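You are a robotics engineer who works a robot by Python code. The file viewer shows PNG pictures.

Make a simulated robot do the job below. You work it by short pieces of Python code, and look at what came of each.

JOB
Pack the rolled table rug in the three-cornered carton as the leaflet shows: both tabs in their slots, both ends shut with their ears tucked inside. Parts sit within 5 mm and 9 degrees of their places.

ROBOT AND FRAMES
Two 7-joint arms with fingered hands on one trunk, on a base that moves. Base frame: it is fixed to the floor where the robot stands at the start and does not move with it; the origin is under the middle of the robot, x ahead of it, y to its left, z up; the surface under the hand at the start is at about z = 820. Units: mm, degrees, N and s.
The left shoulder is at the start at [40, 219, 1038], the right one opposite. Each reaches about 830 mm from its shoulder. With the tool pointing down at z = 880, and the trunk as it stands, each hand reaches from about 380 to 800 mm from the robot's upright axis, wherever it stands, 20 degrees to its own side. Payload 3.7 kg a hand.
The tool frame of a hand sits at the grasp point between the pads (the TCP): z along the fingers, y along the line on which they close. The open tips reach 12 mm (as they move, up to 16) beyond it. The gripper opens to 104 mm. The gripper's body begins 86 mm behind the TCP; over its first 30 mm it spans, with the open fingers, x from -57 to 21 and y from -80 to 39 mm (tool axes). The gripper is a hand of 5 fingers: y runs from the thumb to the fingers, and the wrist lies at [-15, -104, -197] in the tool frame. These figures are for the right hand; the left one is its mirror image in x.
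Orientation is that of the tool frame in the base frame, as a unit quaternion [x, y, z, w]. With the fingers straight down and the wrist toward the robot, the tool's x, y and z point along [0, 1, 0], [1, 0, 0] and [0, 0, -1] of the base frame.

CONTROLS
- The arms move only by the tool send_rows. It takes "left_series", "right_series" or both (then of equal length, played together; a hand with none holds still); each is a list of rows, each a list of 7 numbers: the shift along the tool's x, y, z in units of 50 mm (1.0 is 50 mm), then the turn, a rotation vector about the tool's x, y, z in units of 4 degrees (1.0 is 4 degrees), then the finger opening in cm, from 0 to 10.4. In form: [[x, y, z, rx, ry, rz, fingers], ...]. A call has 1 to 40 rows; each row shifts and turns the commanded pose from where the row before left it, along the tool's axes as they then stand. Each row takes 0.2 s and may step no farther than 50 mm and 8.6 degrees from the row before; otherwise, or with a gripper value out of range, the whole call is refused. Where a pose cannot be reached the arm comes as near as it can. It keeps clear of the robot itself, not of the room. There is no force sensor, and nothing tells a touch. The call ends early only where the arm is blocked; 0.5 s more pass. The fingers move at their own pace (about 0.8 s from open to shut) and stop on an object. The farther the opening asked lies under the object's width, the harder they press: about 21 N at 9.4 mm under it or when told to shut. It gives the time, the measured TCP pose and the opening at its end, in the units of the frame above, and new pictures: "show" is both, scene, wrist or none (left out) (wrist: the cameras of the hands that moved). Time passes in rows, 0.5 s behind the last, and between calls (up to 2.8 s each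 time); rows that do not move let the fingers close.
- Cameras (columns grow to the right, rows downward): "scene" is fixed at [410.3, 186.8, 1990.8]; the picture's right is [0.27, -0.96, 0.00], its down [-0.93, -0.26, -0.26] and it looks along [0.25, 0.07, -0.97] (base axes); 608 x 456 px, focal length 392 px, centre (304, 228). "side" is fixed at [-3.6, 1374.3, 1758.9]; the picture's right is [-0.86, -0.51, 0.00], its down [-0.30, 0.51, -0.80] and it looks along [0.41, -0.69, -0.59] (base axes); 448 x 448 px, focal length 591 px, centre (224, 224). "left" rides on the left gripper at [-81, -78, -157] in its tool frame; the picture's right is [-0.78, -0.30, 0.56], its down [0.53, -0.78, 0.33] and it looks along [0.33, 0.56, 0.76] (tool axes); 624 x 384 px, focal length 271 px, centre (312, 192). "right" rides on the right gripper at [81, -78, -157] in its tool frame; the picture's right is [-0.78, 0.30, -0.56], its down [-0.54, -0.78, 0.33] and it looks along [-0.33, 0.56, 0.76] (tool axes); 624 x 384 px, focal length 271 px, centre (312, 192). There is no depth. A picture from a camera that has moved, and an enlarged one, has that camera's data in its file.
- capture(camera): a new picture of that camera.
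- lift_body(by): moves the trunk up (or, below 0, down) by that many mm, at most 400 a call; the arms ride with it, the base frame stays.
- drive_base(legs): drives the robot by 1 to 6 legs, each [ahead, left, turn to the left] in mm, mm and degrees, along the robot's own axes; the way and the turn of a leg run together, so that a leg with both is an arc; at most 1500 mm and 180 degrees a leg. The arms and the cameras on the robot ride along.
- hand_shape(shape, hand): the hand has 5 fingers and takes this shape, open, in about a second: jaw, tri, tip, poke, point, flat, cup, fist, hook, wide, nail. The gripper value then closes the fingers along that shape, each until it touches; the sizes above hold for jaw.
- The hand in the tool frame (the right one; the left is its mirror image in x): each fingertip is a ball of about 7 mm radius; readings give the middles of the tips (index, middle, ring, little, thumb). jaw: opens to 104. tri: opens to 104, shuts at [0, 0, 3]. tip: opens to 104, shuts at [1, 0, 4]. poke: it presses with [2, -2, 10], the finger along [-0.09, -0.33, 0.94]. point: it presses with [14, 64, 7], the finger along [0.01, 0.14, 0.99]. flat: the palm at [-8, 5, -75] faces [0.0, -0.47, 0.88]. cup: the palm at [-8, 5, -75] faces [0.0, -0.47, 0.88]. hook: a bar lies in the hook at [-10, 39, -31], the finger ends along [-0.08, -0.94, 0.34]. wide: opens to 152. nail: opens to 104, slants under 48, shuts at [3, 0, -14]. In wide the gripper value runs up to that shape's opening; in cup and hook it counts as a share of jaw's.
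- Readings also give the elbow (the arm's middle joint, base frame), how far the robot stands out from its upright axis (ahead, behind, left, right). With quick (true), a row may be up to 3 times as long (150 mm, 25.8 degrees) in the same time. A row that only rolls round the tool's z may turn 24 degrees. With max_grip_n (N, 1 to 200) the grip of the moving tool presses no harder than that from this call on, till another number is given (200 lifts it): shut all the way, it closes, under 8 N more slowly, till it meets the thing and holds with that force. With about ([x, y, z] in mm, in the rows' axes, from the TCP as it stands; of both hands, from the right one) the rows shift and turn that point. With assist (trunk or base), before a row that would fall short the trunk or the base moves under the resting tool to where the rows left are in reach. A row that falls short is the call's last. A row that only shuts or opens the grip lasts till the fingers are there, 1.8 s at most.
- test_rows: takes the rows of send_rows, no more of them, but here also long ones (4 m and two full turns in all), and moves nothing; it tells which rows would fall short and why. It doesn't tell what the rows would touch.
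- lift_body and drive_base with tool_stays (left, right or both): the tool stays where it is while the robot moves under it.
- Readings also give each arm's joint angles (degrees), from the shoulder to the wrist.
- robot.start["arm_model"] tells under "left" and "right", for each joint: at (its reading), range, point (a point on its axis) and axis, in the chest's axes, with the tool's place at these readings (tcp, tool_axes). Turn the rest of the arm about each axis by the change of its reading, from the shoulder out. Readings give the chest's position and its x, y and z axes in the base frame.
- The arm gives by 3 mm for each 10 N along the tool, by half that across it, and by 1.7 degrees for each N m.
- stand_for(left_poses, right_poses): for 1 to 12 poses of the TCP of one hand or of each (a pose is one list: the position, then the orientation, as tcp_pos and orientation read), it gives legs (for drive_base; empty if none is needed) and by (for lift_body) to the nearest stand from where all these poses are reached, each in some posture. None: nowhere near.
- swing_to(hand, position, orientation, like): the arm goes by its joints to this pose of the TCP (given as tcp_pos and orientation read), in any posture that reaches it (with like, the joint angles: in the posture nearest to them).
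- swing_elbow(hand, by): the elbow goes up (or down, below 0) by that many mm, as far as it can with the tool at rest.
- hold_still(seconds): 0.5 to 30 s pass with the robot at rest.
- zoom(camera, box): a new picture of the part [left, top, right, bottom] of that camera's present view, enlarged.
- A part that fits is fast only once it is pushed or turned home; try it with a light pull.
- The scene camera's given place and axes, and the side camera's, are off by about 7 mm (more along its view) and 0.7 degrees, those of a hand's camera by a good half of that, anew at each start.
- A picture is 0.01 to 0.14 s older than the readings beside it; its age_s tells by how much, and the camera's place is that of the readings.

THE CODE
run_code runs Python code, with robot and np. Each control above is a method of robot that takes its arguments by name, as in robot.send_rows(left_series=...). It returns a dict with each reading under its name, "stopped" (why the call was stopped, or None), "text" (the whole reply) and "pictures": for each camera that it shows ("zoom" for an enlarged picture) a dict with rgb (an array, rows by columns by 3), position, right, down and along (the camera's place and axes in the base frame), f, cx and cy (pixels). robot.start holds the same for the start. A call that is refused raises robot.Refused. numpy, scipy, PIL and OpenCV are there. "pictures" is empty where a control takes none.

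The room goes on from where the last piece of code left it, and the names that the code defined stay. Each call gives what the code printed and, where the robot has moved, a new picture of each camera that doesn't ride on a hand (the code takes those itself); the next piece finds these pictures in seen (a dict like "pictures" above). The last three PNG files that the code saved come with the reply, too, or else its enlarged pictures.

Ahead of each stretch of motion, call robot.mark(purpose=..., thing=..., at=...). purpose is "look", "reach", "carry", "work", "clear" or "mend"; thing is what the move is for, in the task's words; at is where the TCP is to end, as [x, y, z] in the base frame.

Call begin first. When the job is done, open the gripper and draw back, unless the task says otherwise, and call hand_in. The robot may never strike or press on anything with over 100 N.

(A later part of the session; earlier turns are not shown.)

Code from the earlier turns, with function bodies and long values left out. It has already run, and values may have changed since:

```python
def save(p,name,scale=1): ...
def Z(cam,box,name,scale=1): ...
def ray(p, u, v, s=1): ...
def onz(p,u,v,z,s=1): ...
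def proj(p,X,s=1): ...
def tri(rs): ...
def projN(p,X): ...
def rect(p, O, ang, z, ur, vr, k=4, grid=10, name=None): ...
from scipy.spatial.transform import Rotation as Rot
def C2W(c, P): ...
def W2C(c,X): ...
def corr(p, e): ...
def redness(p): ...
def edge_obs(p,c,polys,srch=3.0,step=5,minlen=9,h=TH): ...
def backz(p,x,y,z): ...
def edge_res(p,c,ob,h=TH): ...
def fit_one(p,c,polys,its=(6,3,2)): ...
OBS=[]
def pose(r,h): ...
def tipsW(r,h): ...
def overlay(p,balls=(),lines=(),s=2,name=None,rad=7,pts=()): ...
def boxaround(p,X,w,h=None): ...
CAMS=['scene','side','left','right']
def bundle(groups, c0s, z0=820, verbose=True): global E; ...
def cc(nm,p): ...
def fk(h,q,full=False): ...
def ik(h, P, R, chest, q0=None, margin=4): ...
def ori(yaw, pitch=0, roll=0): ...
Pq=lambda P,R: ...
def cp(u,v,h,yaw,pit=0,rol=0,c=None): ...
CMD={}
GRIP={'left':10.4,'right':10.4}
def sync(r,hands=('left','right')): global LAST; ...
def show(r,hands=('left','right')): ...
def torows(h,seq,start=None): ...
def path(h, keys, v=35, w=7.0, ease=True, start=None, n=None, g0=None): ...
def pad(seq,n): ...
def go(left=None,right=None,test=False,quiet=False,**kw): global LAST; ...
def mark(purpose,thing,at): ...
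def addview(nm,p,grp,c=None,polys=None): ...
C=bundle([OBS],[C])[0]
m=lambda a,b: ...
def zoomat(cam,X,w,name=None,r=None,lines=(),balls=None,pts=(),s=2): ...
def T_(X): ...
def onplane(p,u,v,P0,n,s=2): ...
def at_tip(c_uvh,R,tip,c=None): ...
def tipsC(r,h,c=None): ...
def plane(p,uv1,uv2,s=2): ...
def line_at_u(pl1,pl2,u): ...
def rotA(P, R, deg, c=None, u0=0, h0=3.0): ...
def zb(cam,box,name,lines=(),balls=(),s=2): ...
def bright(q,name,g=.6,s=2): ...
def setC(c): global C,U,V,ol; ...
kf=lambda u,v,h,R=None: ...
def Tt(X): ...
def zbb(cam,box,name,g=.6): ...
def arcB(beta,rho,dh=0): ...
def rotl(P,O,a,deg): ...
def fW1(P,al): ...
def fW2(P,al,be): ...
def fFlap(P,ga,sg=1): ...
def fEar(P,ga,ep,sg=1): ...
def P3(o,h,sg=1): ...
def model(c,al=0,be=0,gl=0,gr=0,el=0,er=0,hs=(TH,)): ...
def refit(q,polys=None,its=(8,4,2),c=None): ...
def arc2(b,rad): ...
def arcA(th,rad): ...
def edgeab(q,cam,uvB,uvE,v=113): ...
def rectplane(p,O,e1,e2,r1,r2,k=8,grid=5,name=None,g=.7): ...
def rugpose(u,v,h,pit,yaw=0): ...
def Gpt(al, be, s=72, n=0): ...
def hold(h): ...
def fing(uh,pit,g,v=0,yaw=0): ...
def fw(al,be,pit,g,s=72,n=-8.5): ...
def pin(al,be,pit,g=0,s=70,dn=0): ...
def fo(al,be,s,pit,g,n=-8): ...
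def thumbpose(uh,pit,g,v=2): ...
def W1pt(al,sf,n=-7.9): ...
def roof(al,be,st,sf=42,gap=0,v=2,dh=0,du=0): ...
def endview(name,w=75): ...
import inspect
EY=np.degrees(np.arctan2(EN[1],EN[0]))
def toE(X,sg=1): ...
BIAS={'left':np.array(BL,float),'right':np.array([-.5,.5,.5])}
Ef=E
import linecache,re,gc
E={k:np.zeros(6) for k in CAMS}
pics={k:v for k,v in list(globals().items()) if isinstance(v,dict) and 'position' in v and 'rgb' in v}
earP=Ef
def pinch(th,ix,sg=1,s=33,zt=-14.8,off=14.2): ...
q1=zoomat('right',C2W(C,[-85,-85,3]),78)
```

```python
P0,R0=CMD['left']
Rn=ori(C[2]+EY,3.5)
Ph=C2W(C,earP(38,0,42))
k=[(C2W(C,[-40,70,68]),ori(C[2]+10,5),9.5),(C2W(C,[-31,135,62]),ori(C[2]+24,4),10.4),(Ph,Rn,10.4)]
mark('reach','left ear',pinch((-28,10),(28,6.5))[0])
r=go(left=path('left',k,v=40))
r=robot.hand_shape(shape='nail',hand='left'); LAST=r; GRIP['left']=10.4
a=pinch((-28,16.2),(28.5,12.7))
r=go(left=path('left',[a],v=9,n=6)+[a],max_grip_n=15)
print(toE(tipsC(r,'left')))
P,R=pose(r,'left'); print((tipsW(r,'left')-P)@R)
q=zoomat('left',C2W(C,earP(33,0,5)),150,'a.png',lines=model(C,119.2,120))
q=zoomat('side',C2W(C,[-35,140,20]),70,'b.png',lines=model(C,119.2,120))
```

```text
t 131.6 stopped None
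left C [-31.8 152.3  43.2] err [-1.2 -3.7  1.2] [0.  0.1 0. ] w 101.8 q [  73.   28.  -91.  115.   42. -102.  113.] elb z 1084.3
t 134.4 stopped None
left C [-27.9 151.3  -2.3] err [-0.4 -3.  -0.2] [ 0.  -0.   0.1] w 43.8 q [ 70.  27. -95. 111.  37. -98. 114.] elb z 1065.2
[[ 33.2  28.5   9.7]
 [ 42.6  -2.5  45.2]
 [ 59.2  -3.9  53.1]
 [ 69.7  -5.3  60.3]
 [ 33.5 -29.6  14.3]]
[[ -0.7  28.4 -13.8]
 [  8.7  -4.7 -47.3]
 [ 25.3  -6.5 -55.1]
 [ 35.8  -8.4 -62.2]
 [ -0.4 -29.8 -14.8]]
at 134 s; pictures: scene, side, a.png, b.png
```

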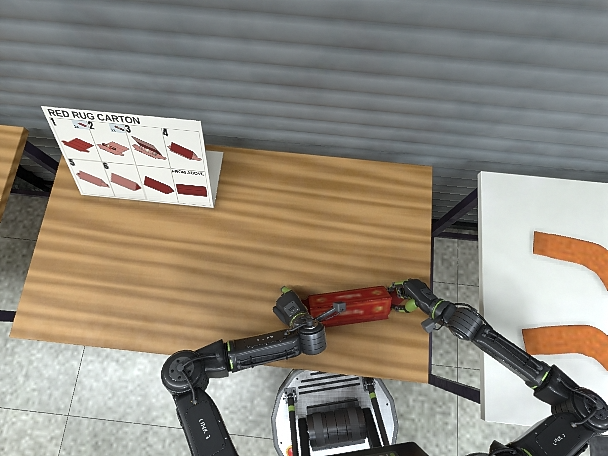

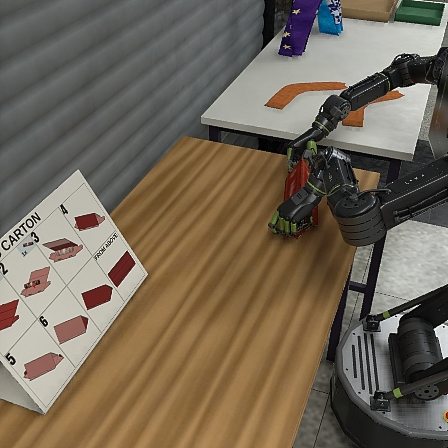

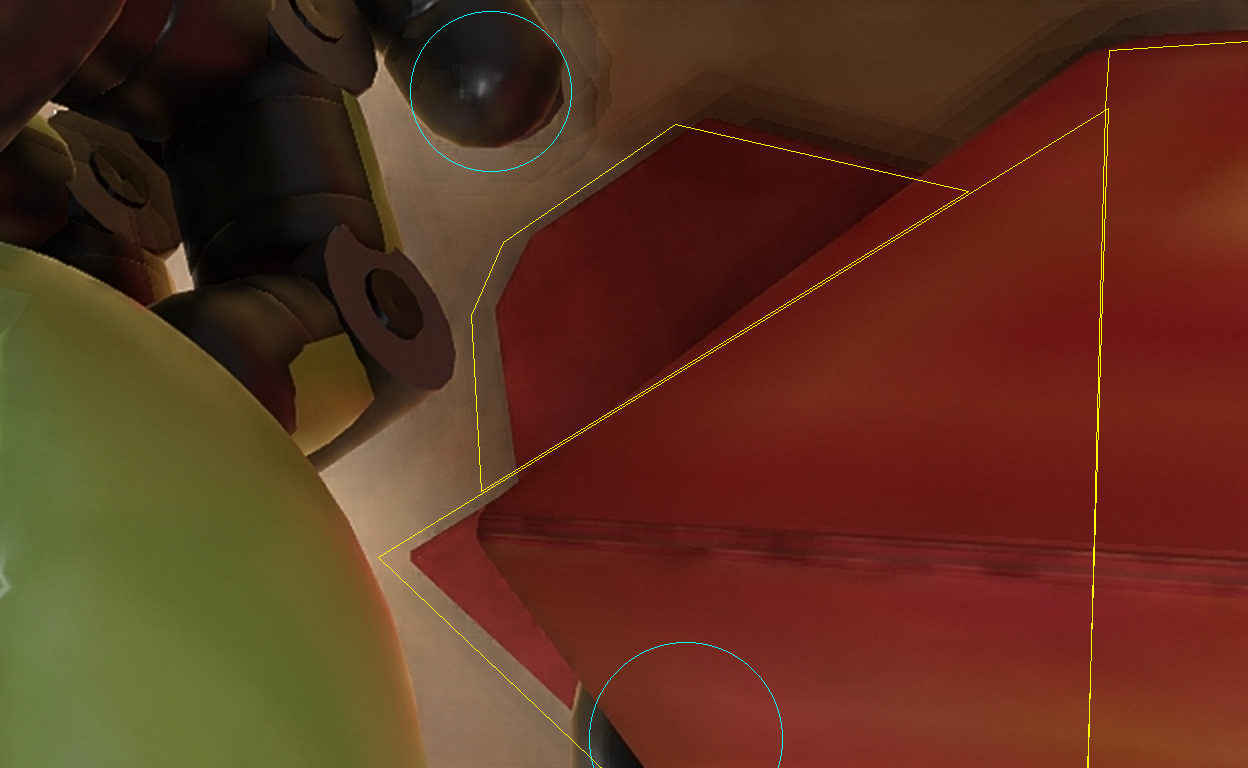

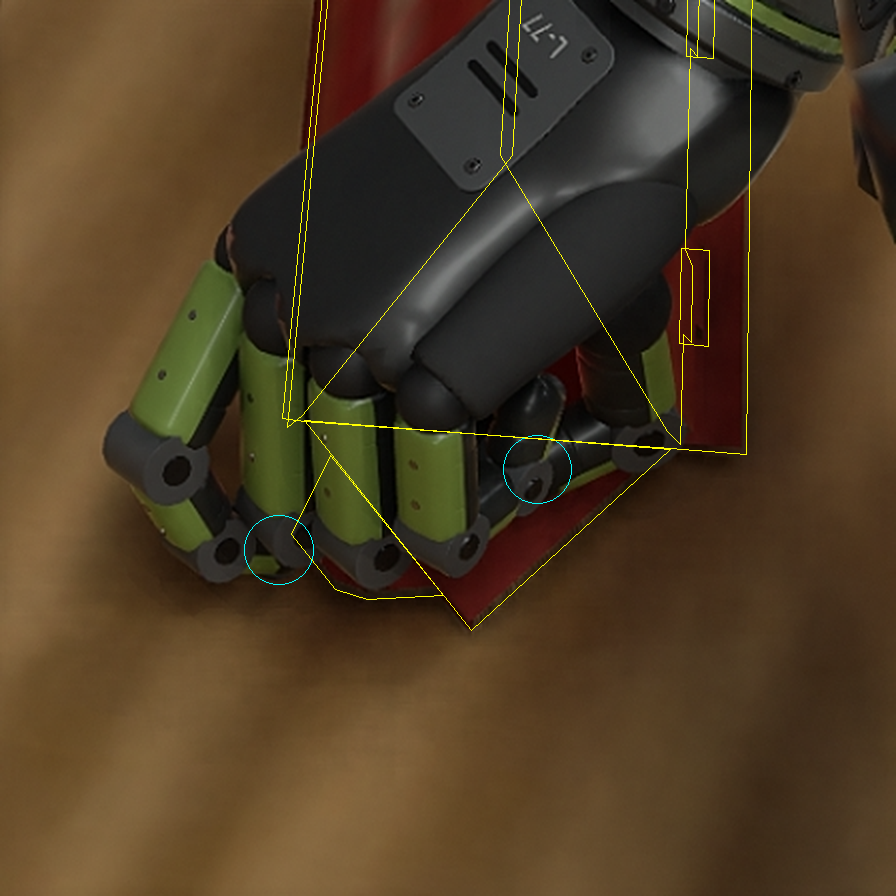

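```python
BIAS['left']=np.array([-.5,.3,-.2])
def rep(r,h='left'):
    sg=1 if h=='left' else -1
    t=toE(tipsC(r,h),sg); print('ix',t[0].round(1),'th',t[4].round(1))
def handview(h,name,n=5,hh=8,w=130,ga=0,ep=0):
    sg=1 if h=='left' else -1
    q=zoomat(h,C2W(C,earP(33,n,hh,sg)),w); bright(q,name); return q
a0=pinch((-27,11),(28,8.5)); a=pinch((-27,4.2),(26.5,1.8))
mark('reach','left ear',a[0])
r=go(left=path('left',[a0,a],v=3.5,ease=False)); rep(r)
q=handview('left','a.png')
q=zoomat('side',C2W(C,[-25,150,10]),50); bright(q,'b.png')
```

```text
t 135.7 stopped None
left C [-29.5 149.2  -6.6] err [-1.1 -2.3  5. ] [ 0.1 -0.2  0.1] w 40.1 q [ 69.  26. -96. 111.  35. -98. 115.] elb z 1058.9
ix [30.5 23.9  6.7] th [ 31.4 -29.3  10. ]
at 136 s; pictures: scene, side, a.png, b.png
```

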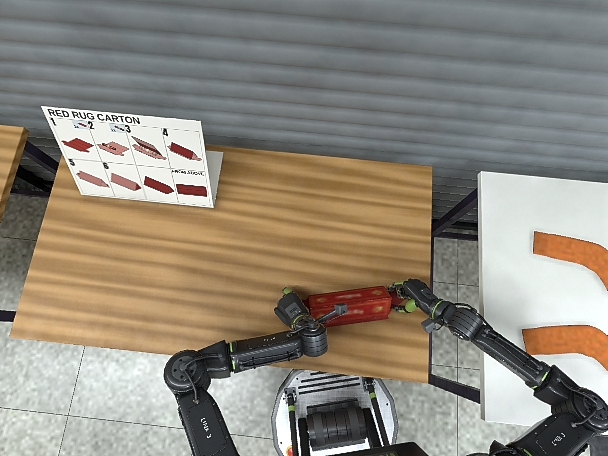

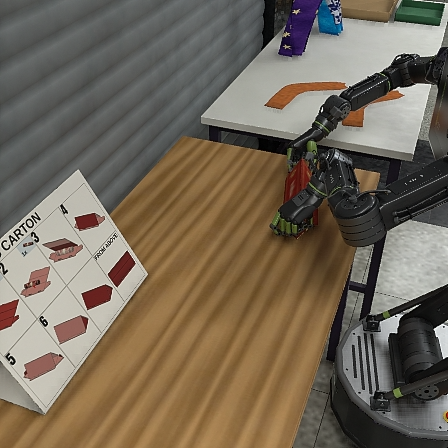

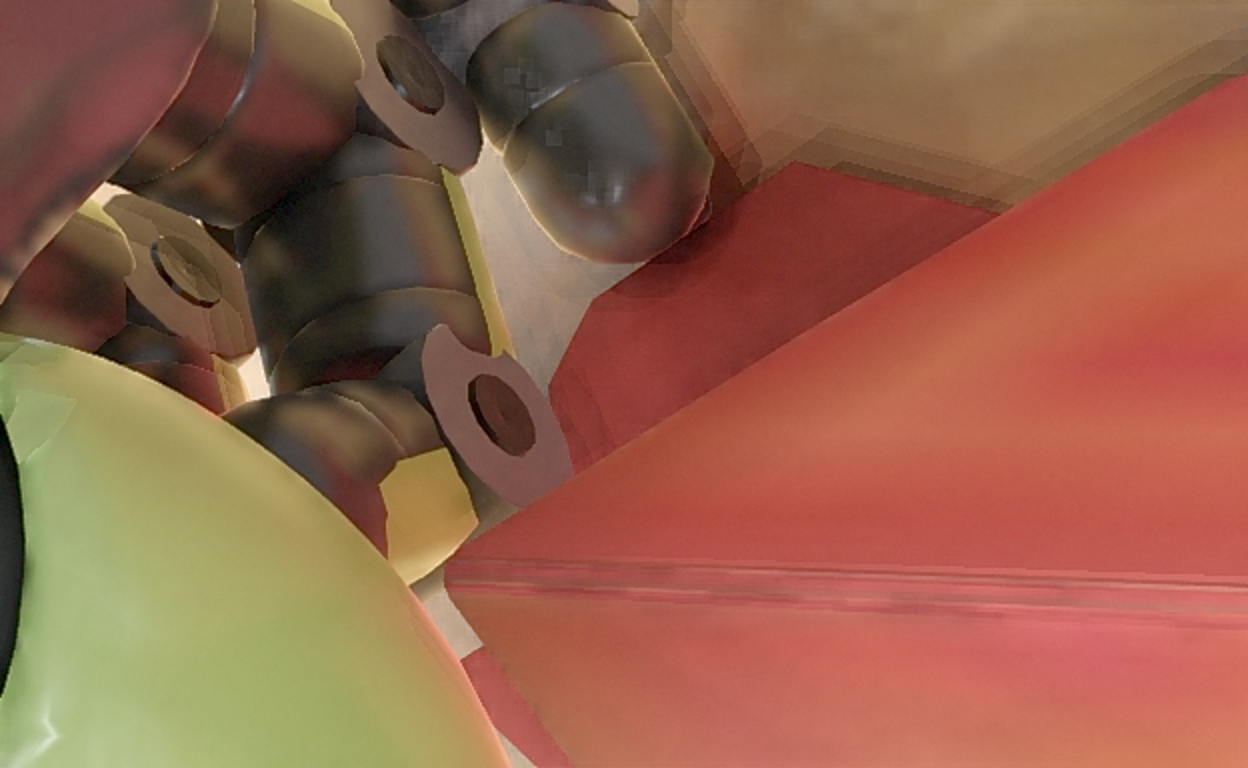

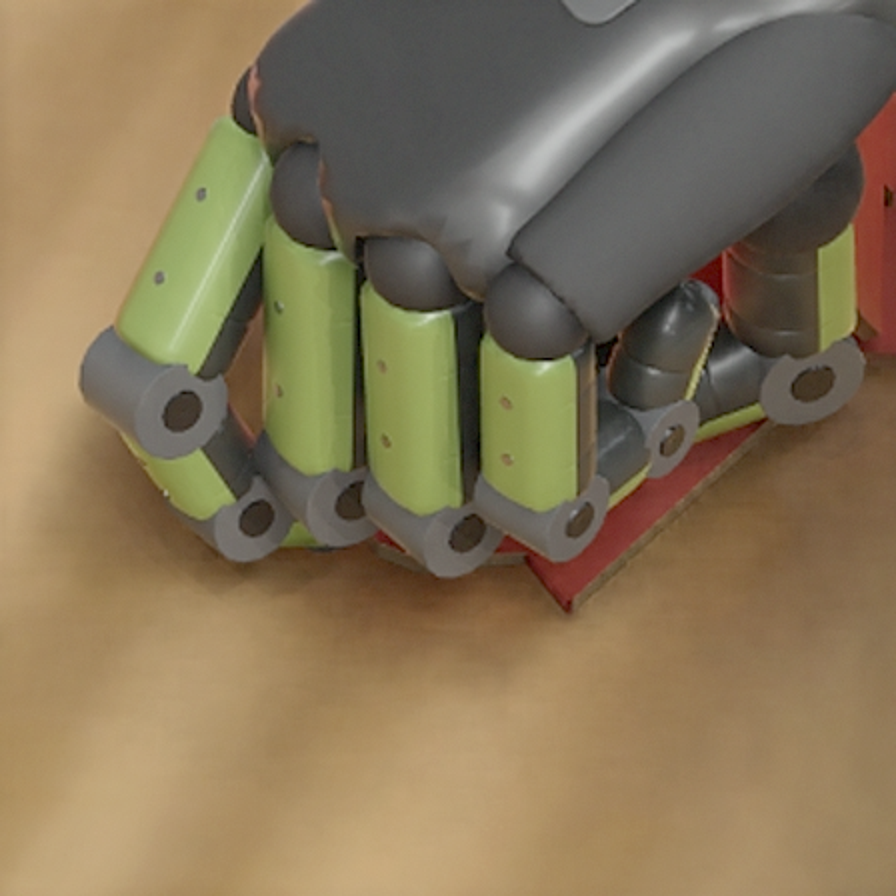

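```python
a=pinch((-27,4.3),(20.0,1.7))
mark('work','left ear',a[0])
r=go(left=path('left',[a],n=2,ease=False)+[a],max_grip_n=15); rep(r)
q=handview('left','a.png')
q=zoomat('side',C2W(C,[-25,150,10]),50); bright(q,'b.png')
```

```text
t 136.8 stopped None
left C [-30.5 148.7  -7. ] err [ 0.3 -0.5  4.6] [ 0.1 -0.2  0.4] w 34.2 q [ 68.  26. -95. 111.  36. -98. 115.] elb z 1059.3
ix [31.4 20.2  6.3] th [ 31.5 -26.3   9.7]
at 137 s; pictures: scene, side, a.png, b.png
```

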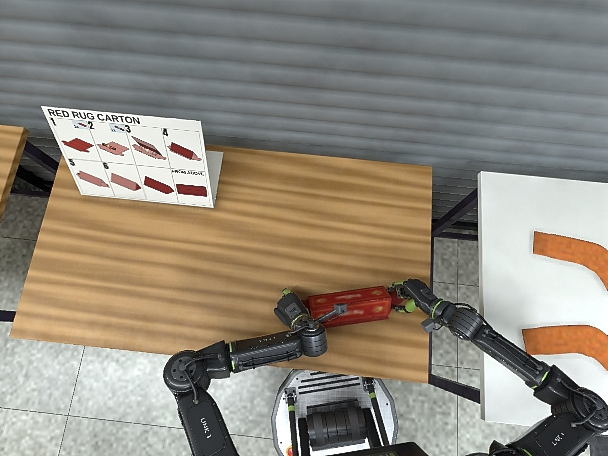

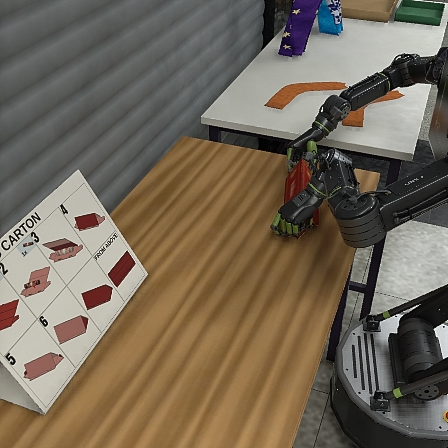

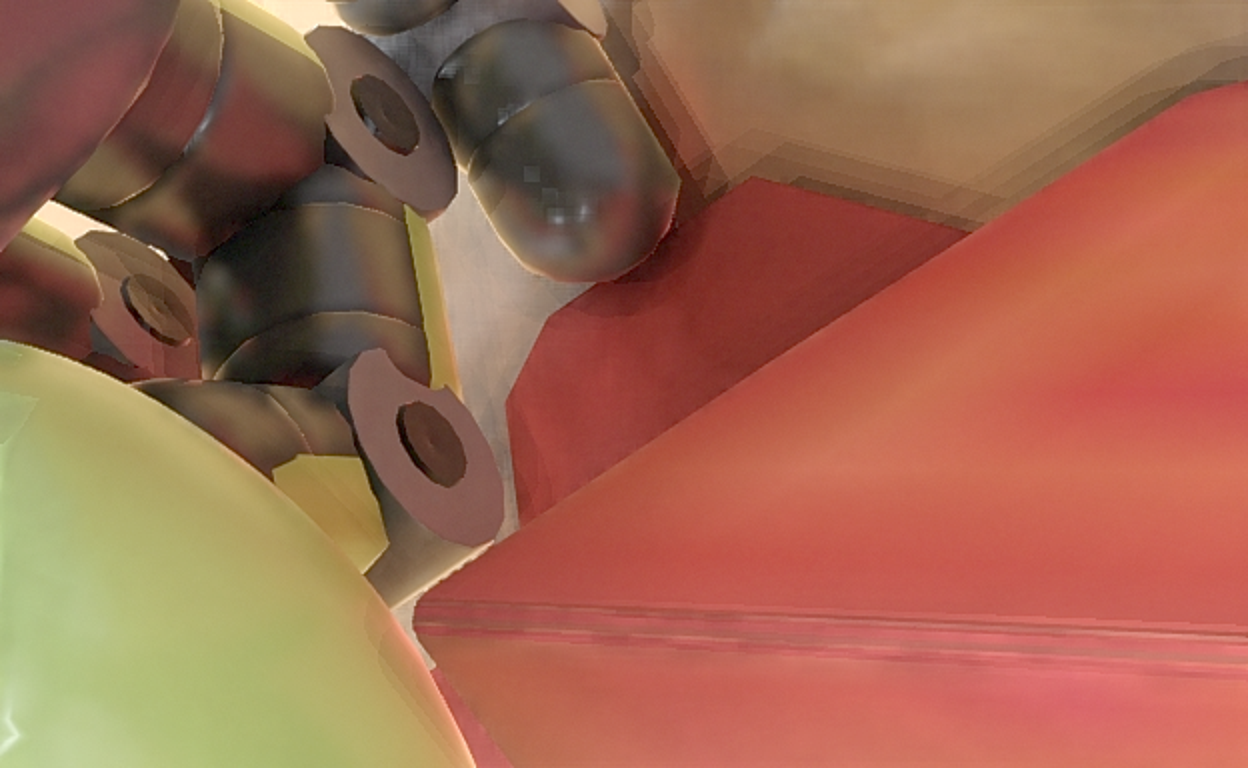

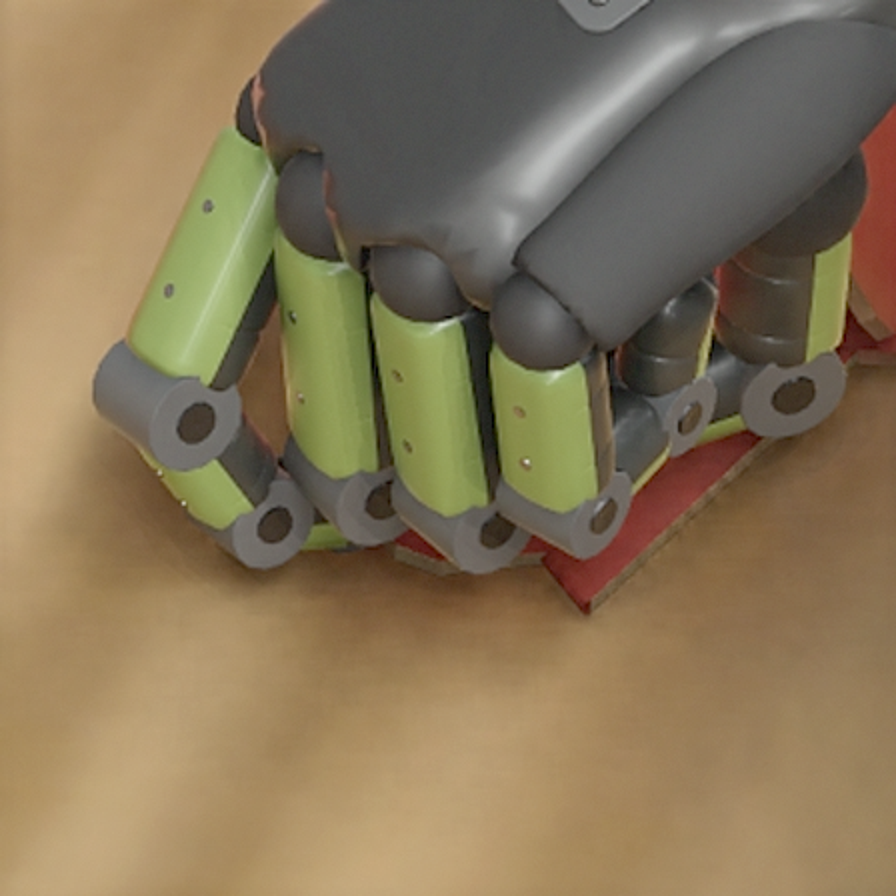

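```python
def pivot(c,p,da):
    W=C2W(c,[p[0],p[1],0]); c2=np.array(c,float).copy(); c2[2]+=da; c2[:2]+=(W-C2W(c2,[p[0],p[1],0]))[:2]; return c2
setC(pivot(C,(-42,-126),0.53)); print(C)
def pinch3(th,ix,sg=1,roll=0,zt=-14.8,off=14.2):
    # ball centres (u,|v|,h)
    th=np.array(th,float)*[1,sg,1]; ix=np.array(ix,float)*[1,sg,1]; d=ix-th; L=np.linalg.norm(d)
    pit=np.degrees(np.arcsin(-d[2]/L)); yaw=np.degrees(np.arctan2(d[1],d[0]))
    R=ori(C[2]+yaw,pit,-sg*roll); hnd='left' if sg>0 else 'right'
    return C2W(C,(th+ix)/2-BIAS[hnd])-R@np.array([-sg*1.0,0,zt]),R,(L-off)/10
def repc(r,h='left'):
    t=tipsC(r,h); print('ix',t[0].round(1),'th',t[4].round(1))
k=[pinch((-28,15),(25,12.5)),pinch3((-59,148,16),(-1,162,15)),pinch3((-61.3,161,13),(-0.3,161,12.5))]
mark('mend','left ear',k[-1][0])
r=go(left=path('left',k,v=8,w=6)); repc(r)
q=zoomat('left',C2W(C,[-30,158,3]),130,'a.png',lines=model(C,119.2,120))
q=zoomat('side',C2W(C,[-35,140,20]),70,'b.png',lines=model(C,119.2,120))
```

```text
[559.9 102.7  23.7 821.7]
t 139.1 stopped None
left C [-33.9 159.6  -1.3] err [-2.4 -3.3  0.6] [ 0.3  0.2 -0.1] w 45.8 q [  73.   37. -102.  119.   30.  -78.   94.] elb z 1089.2
ix [ -4.1 158.6  12.4] th [-64.3 159.4  13.7]
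at 139 s; pictures: scene, side, a.png, b.png
```

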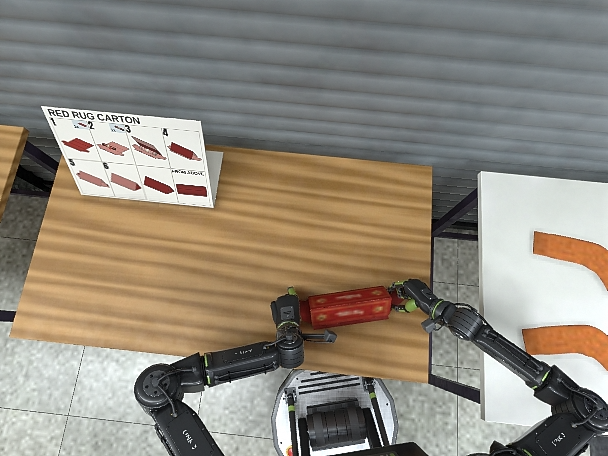

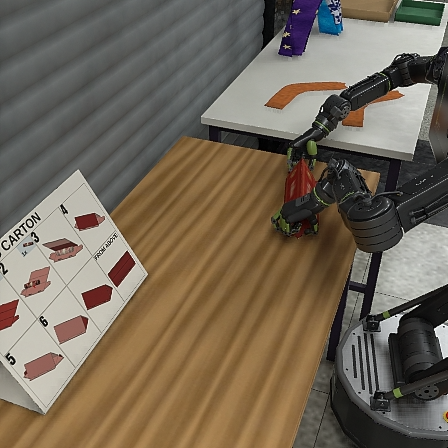

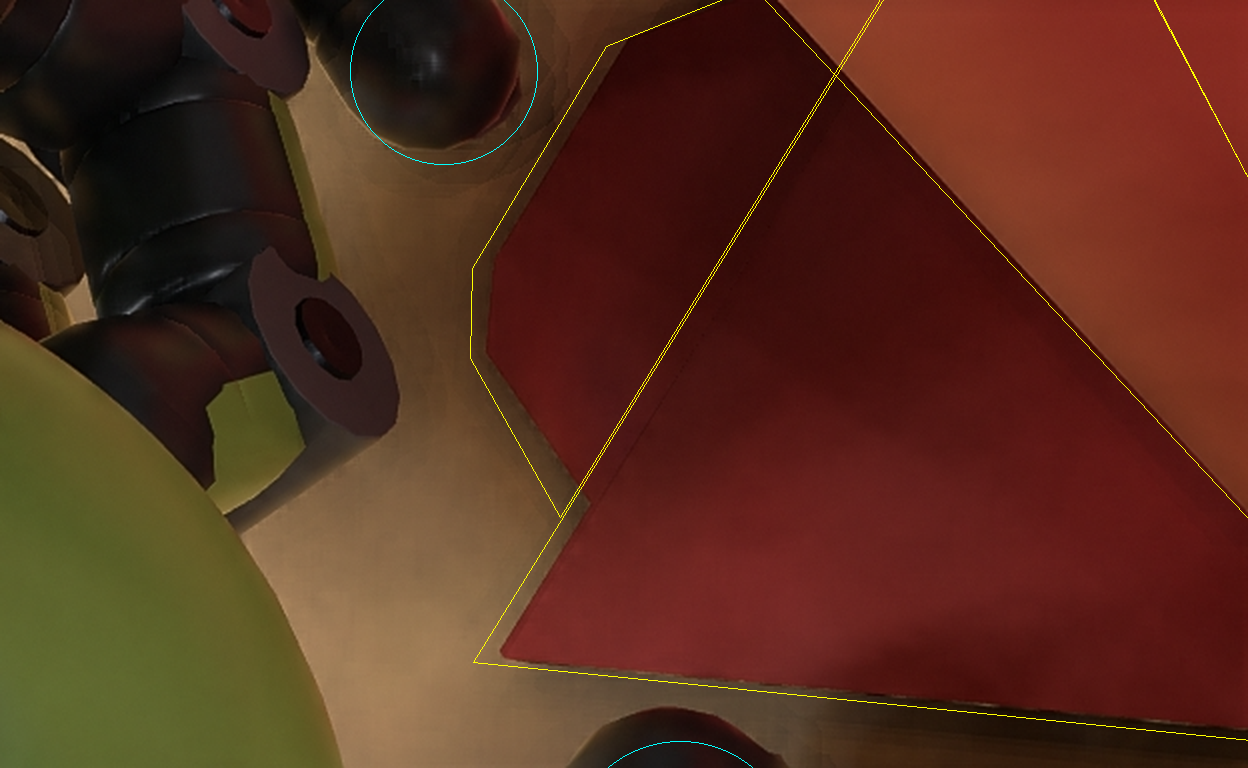

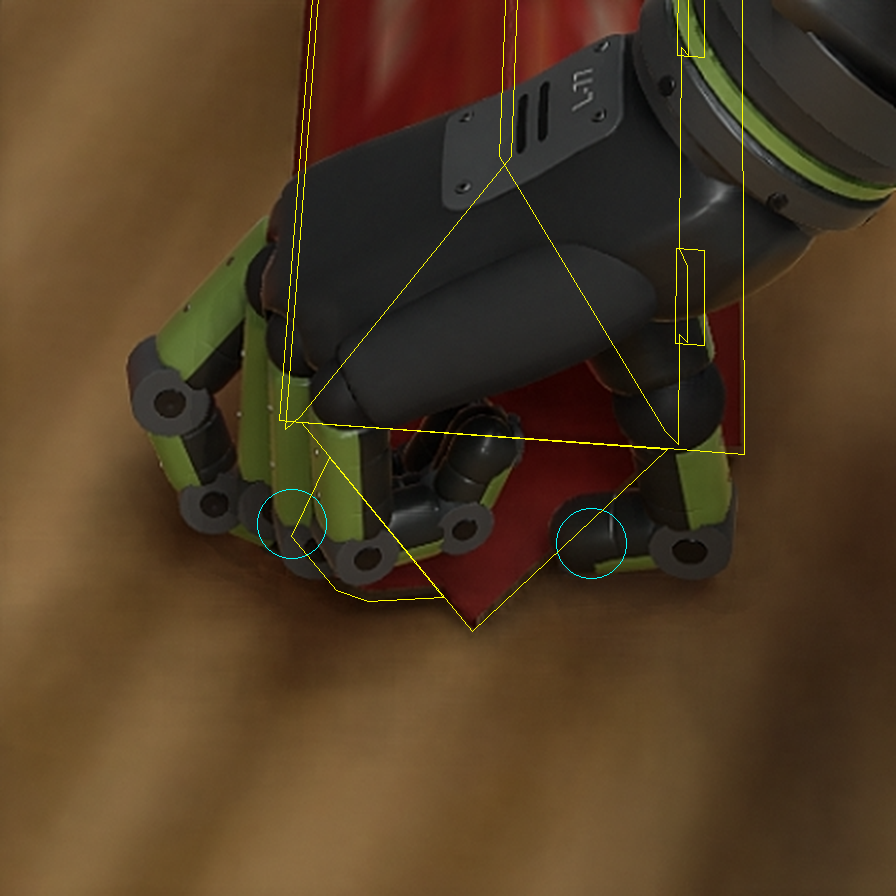

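```python
BIAS['left']=np.array([-2.7,.3,0.0])
k=[pinch3((-61.3,161,10),(-0.3,161,9.5)),pinch3((-61.3,161,2.6),(-0.3,161,2.1))]
mark('reach','left ear',k[-1][0])
r=go(left=path('left',k,v=3.6,ease=False)); repc(r)
q=zoomat('left',C2W(C,[-30,158,3]),150); bright(q,'a.png')
q=zoomat('side',C2W(C,[-33,155,10]),50); bright(q,'b.png')
```

```text
t 140.4 stopped None
left C [-29.6 158.1  -8.7] err [ 0.2 -3.8  3.8] [ 0.1 -0.2  0.1] w 45.7 q [  72.   36. -102.  118.   29.  -77.   94.] elb z 1084.4
ix [  0.2 157.4   5.2] th [-60.  157.9   6.1]
at 140 s; pictures: scene, side, a.png, b.png
```

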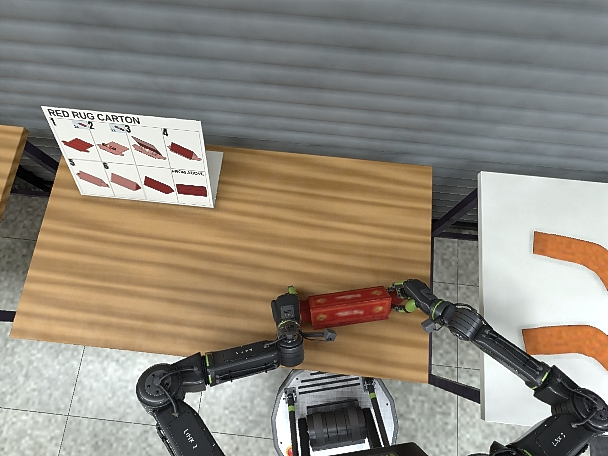

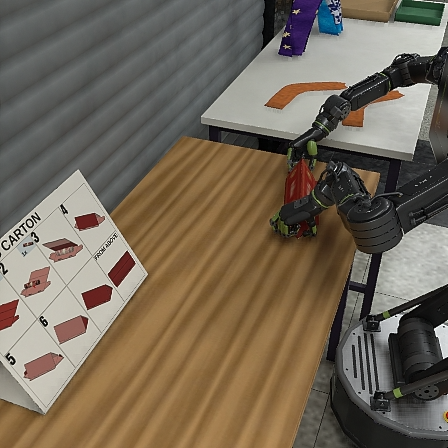

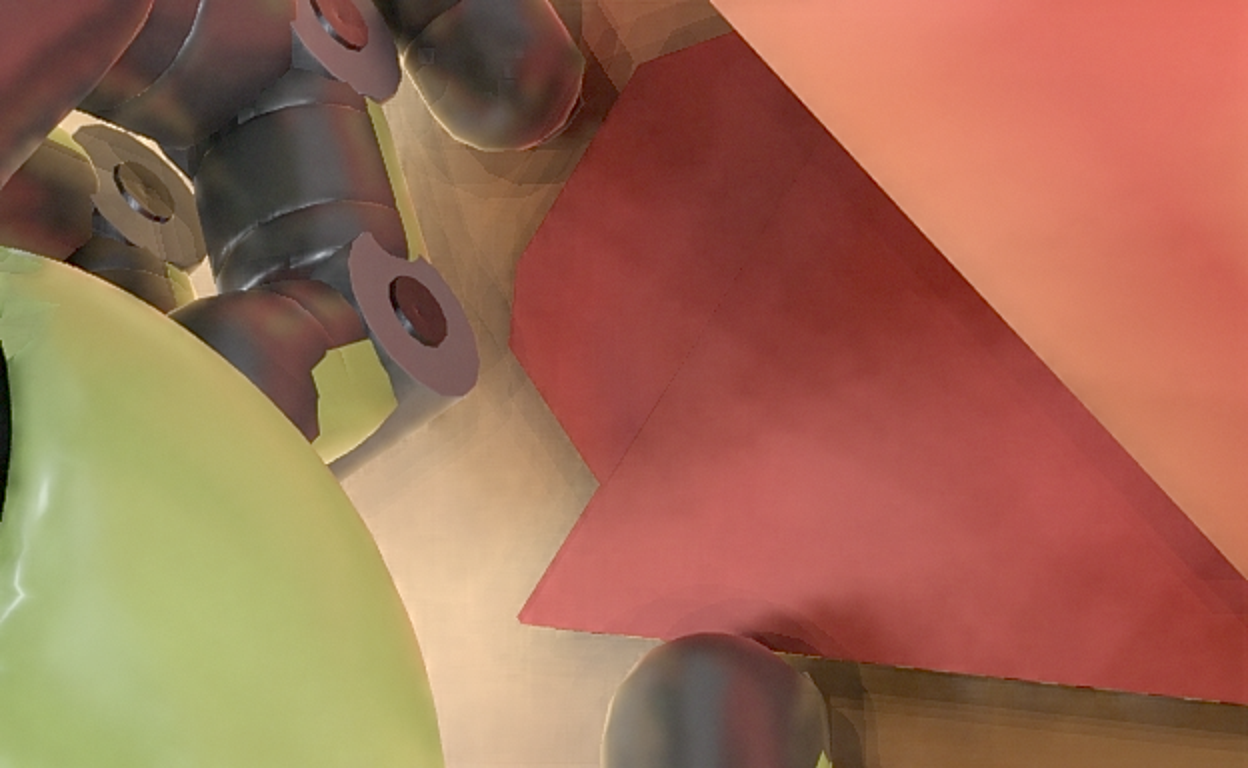

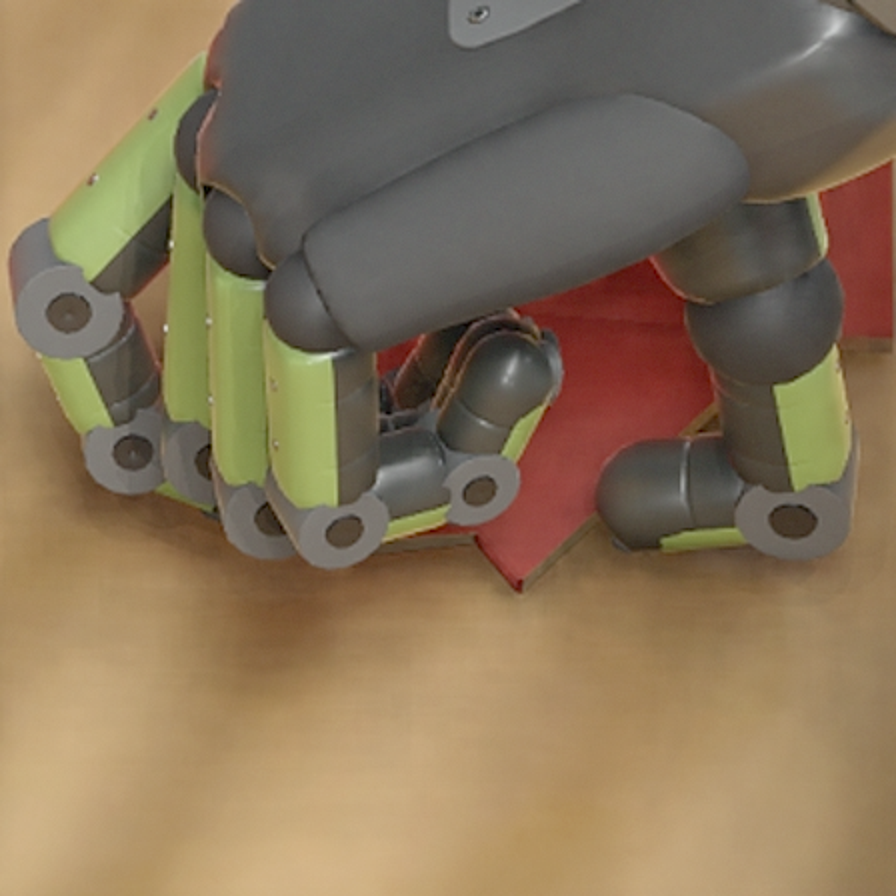

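```python
P,R=CMD['left']
mark('work','left ear',P)
r=go(left=[(P,R,3.0),(P,R,3.0)],max_grip_n=14); repc(r)
q=zoomat('left',C2W(C,[-30,158,3]),150); bright(q,'a.png')
q=zoomat('side',C2W(C,[-33,155,10]),50); bright(q,'b.png')
```

```text
t 141.3 stopped None
left C [-28.7 158.3  -9. ] err [ 0.9 -3.3  3.5] [ 0.2 -0.3  0.1] w 40.4 q [  72.   36. -102.  118.   29.  -77.   94.] elb z 1084.4
ix [ -2.  156.5   4.9] th [-56.6 157.8   5.9]
at 141 s; pictures: scene, side, a.png, b.png
```

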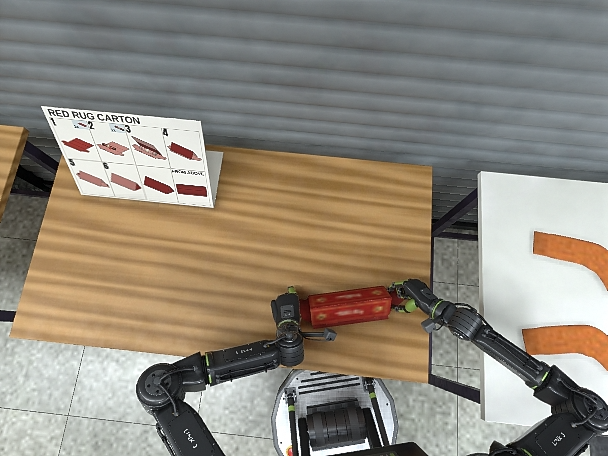

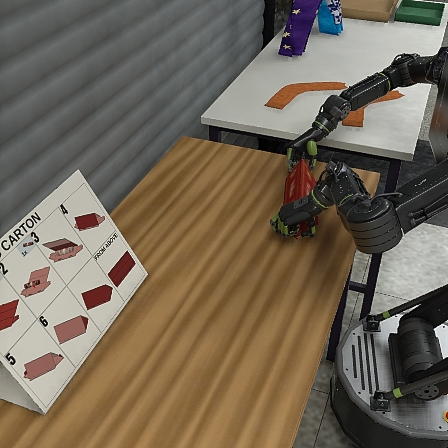

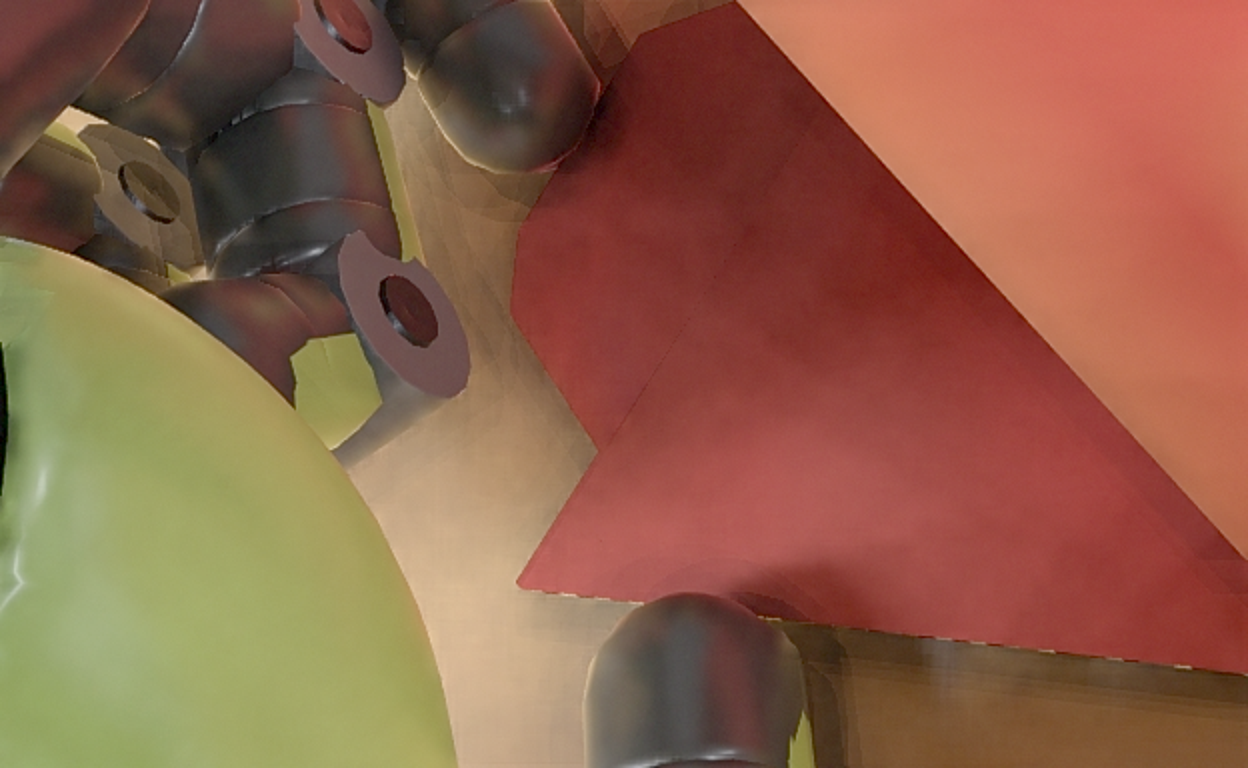

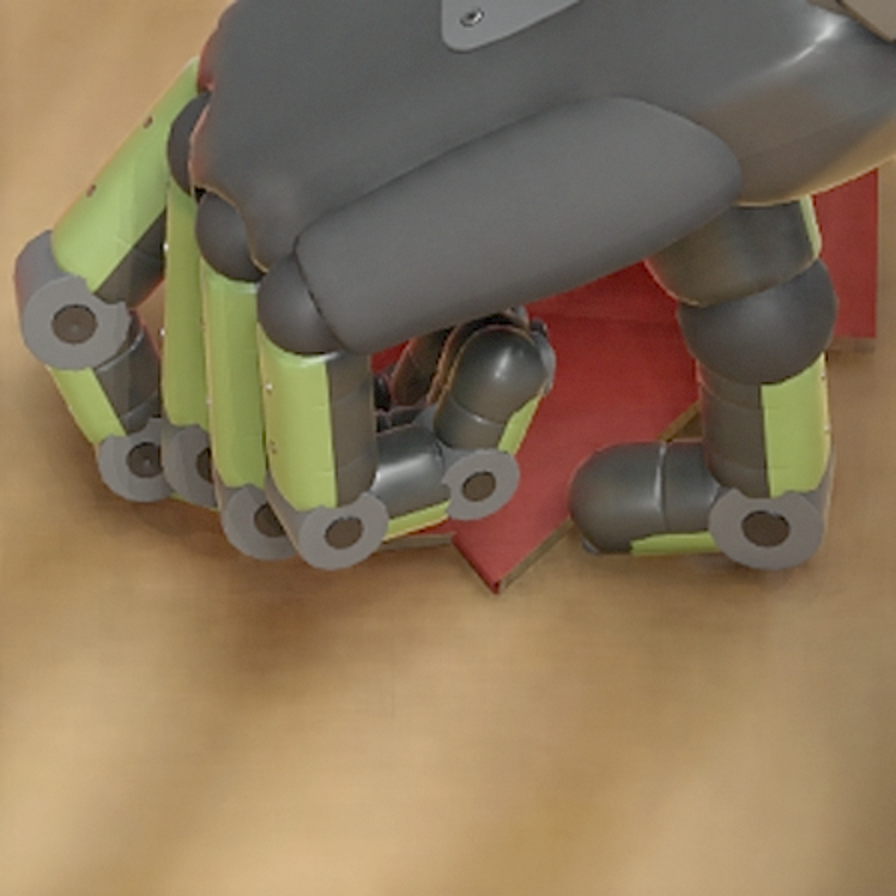

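```python
setC(pivot(C,(-42,-126),-0.6)); print(C)
P,R=CMD['left']
mid=W2C(C,P+R@np.array([-1,0,-14.8]))+BIAS['left']; print(mid, tipsC(LAST,'left')[[0,4]])
def pin(mid,yaw,pit,g,sg=1,roll=0):
    R=ori(C[2]+sg*yaw,pit,-sg*roll); hnd='left' if sg>0 else 'right'
    return C2W(C,np.array(mid,float)*[1,sg,1]-BIAS[hnd])-R@np.array([-sg*1.0,0,-14.8]),R,g
k=[pin(mid+[0.4,0,4],0,0.5,3.0),pin(mid+[0.4,-0.6,11],0,-2,3.0)]
mark('work','left ear',k[-1][0])
r=go(left=path('left',k,v=3,ease=False)); repc(r)
q=zoomat('left',C2W(C,[-30,158,8]),150); bright(q,'a.png')
q=zoomat('side',C2W(C,[-33,155,10]),50); bright(q,'b.png')
```

```text
[561.3 102.8  23.1 821.7]
[-33.8 161.1   2.4] [[ -4.9 156.9   4.9]
 [-59.5 157.7   5.9]]
t 142.6 stopped None
left C [-31.2 162.7   0.4] err [-1.5  0.9  1.9] [0.2 0.1 0.3] w 32.8 q [  73.   37. -102.  120.   26.  -78.   94.] elb z 1087.0
ix [ -8.3 160.4  15.3] th [-55.7 162.7  14.8]
at 143 s; pictures: scene, side, a.png, b.png
```

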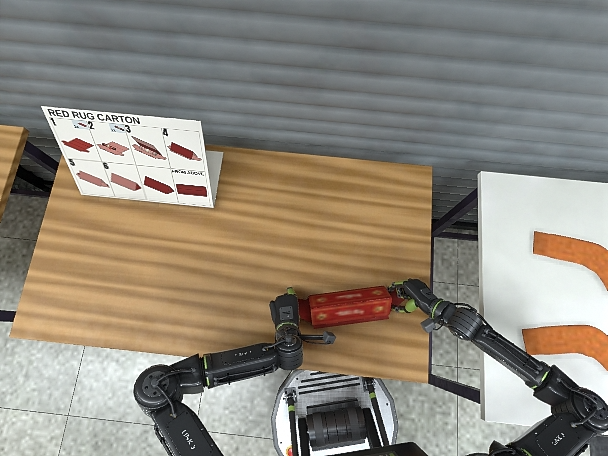

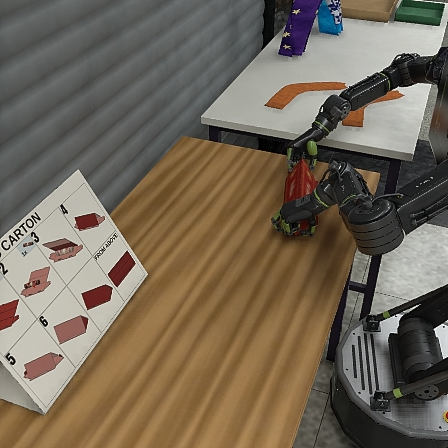

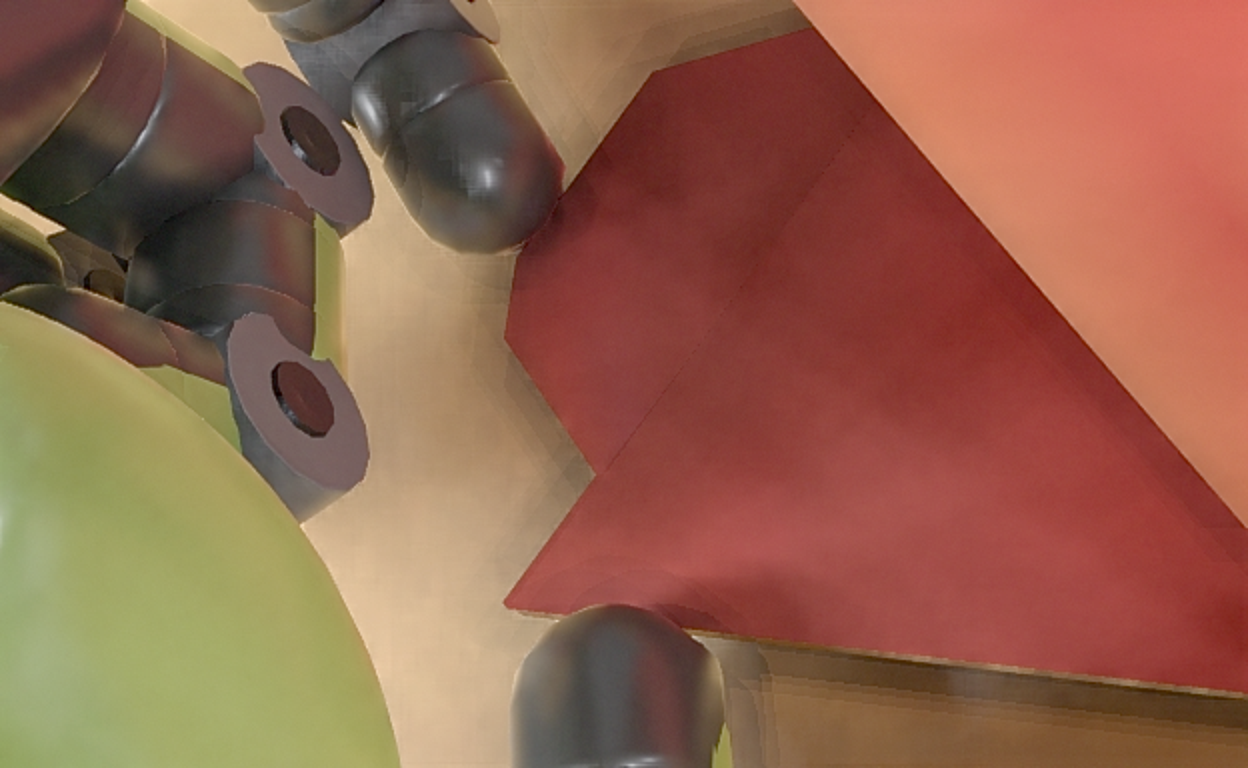

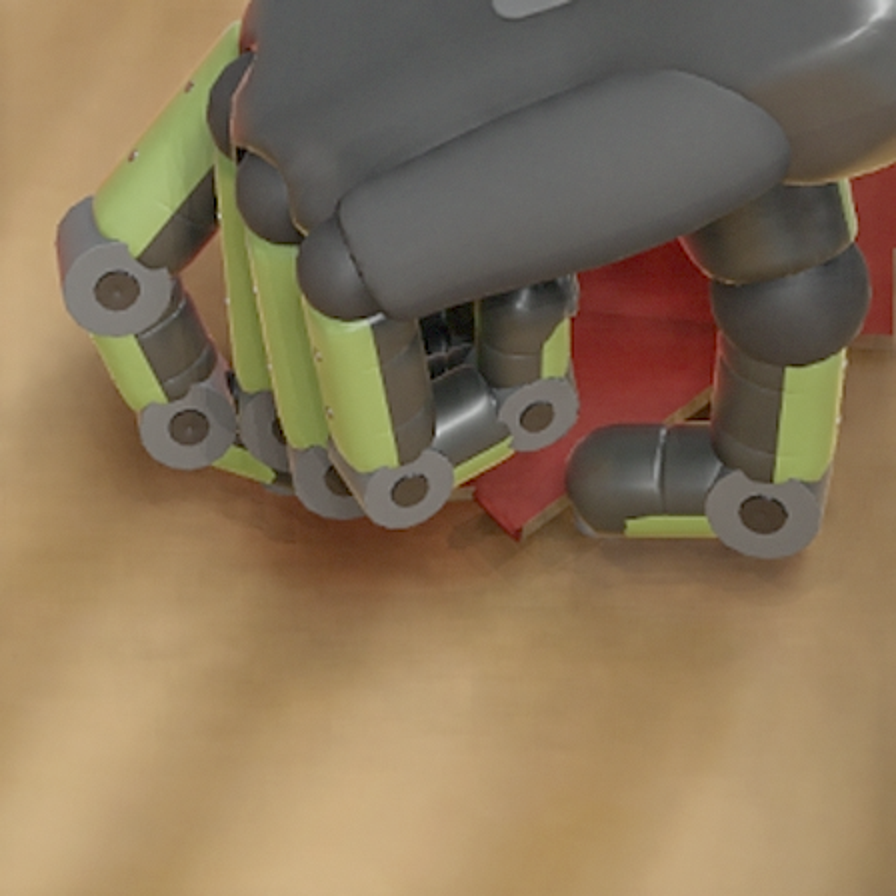

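```python
def arcmid(ga,u,r=45.5): return np.array([u,110.6+r*np.cos(np.radians(ga))+4,1.4+r*np.sin(np.radians(ga))+5.5])
u0=mid[0]+1.4
k=[pin(arcmid(g,u0,rr),0,-2,3.0) for g,rr in [(18,45.5),(28,45.3),(38,45),(48,45)]]
mark('work','left ear and flap',k[-1][0])
r=go(left=path('left',k,v=5,ease=False)); repc(r)
q=zoomat('left',C2W(C,[-30,145,30]),150); bright(q,'a.png')
q=zoomat('side',C2W(C,[-33,140,25]),60); bright(q,'b.png')
```

```text
t 144.5 stopped None
left C [-30.  147.1  28.9] err [-1.4  1.3  3.4] [ 0.4 -0.2  0.3] w 33.9 q [  76.   35. -100.  121.   30.  -81.   94.] elb z 1099.4
ix [ -6.6 144.9  43.6] th [-54.3 146.6  42.2]
at 145 s; pictures: scene, side, a.png, b.png
```

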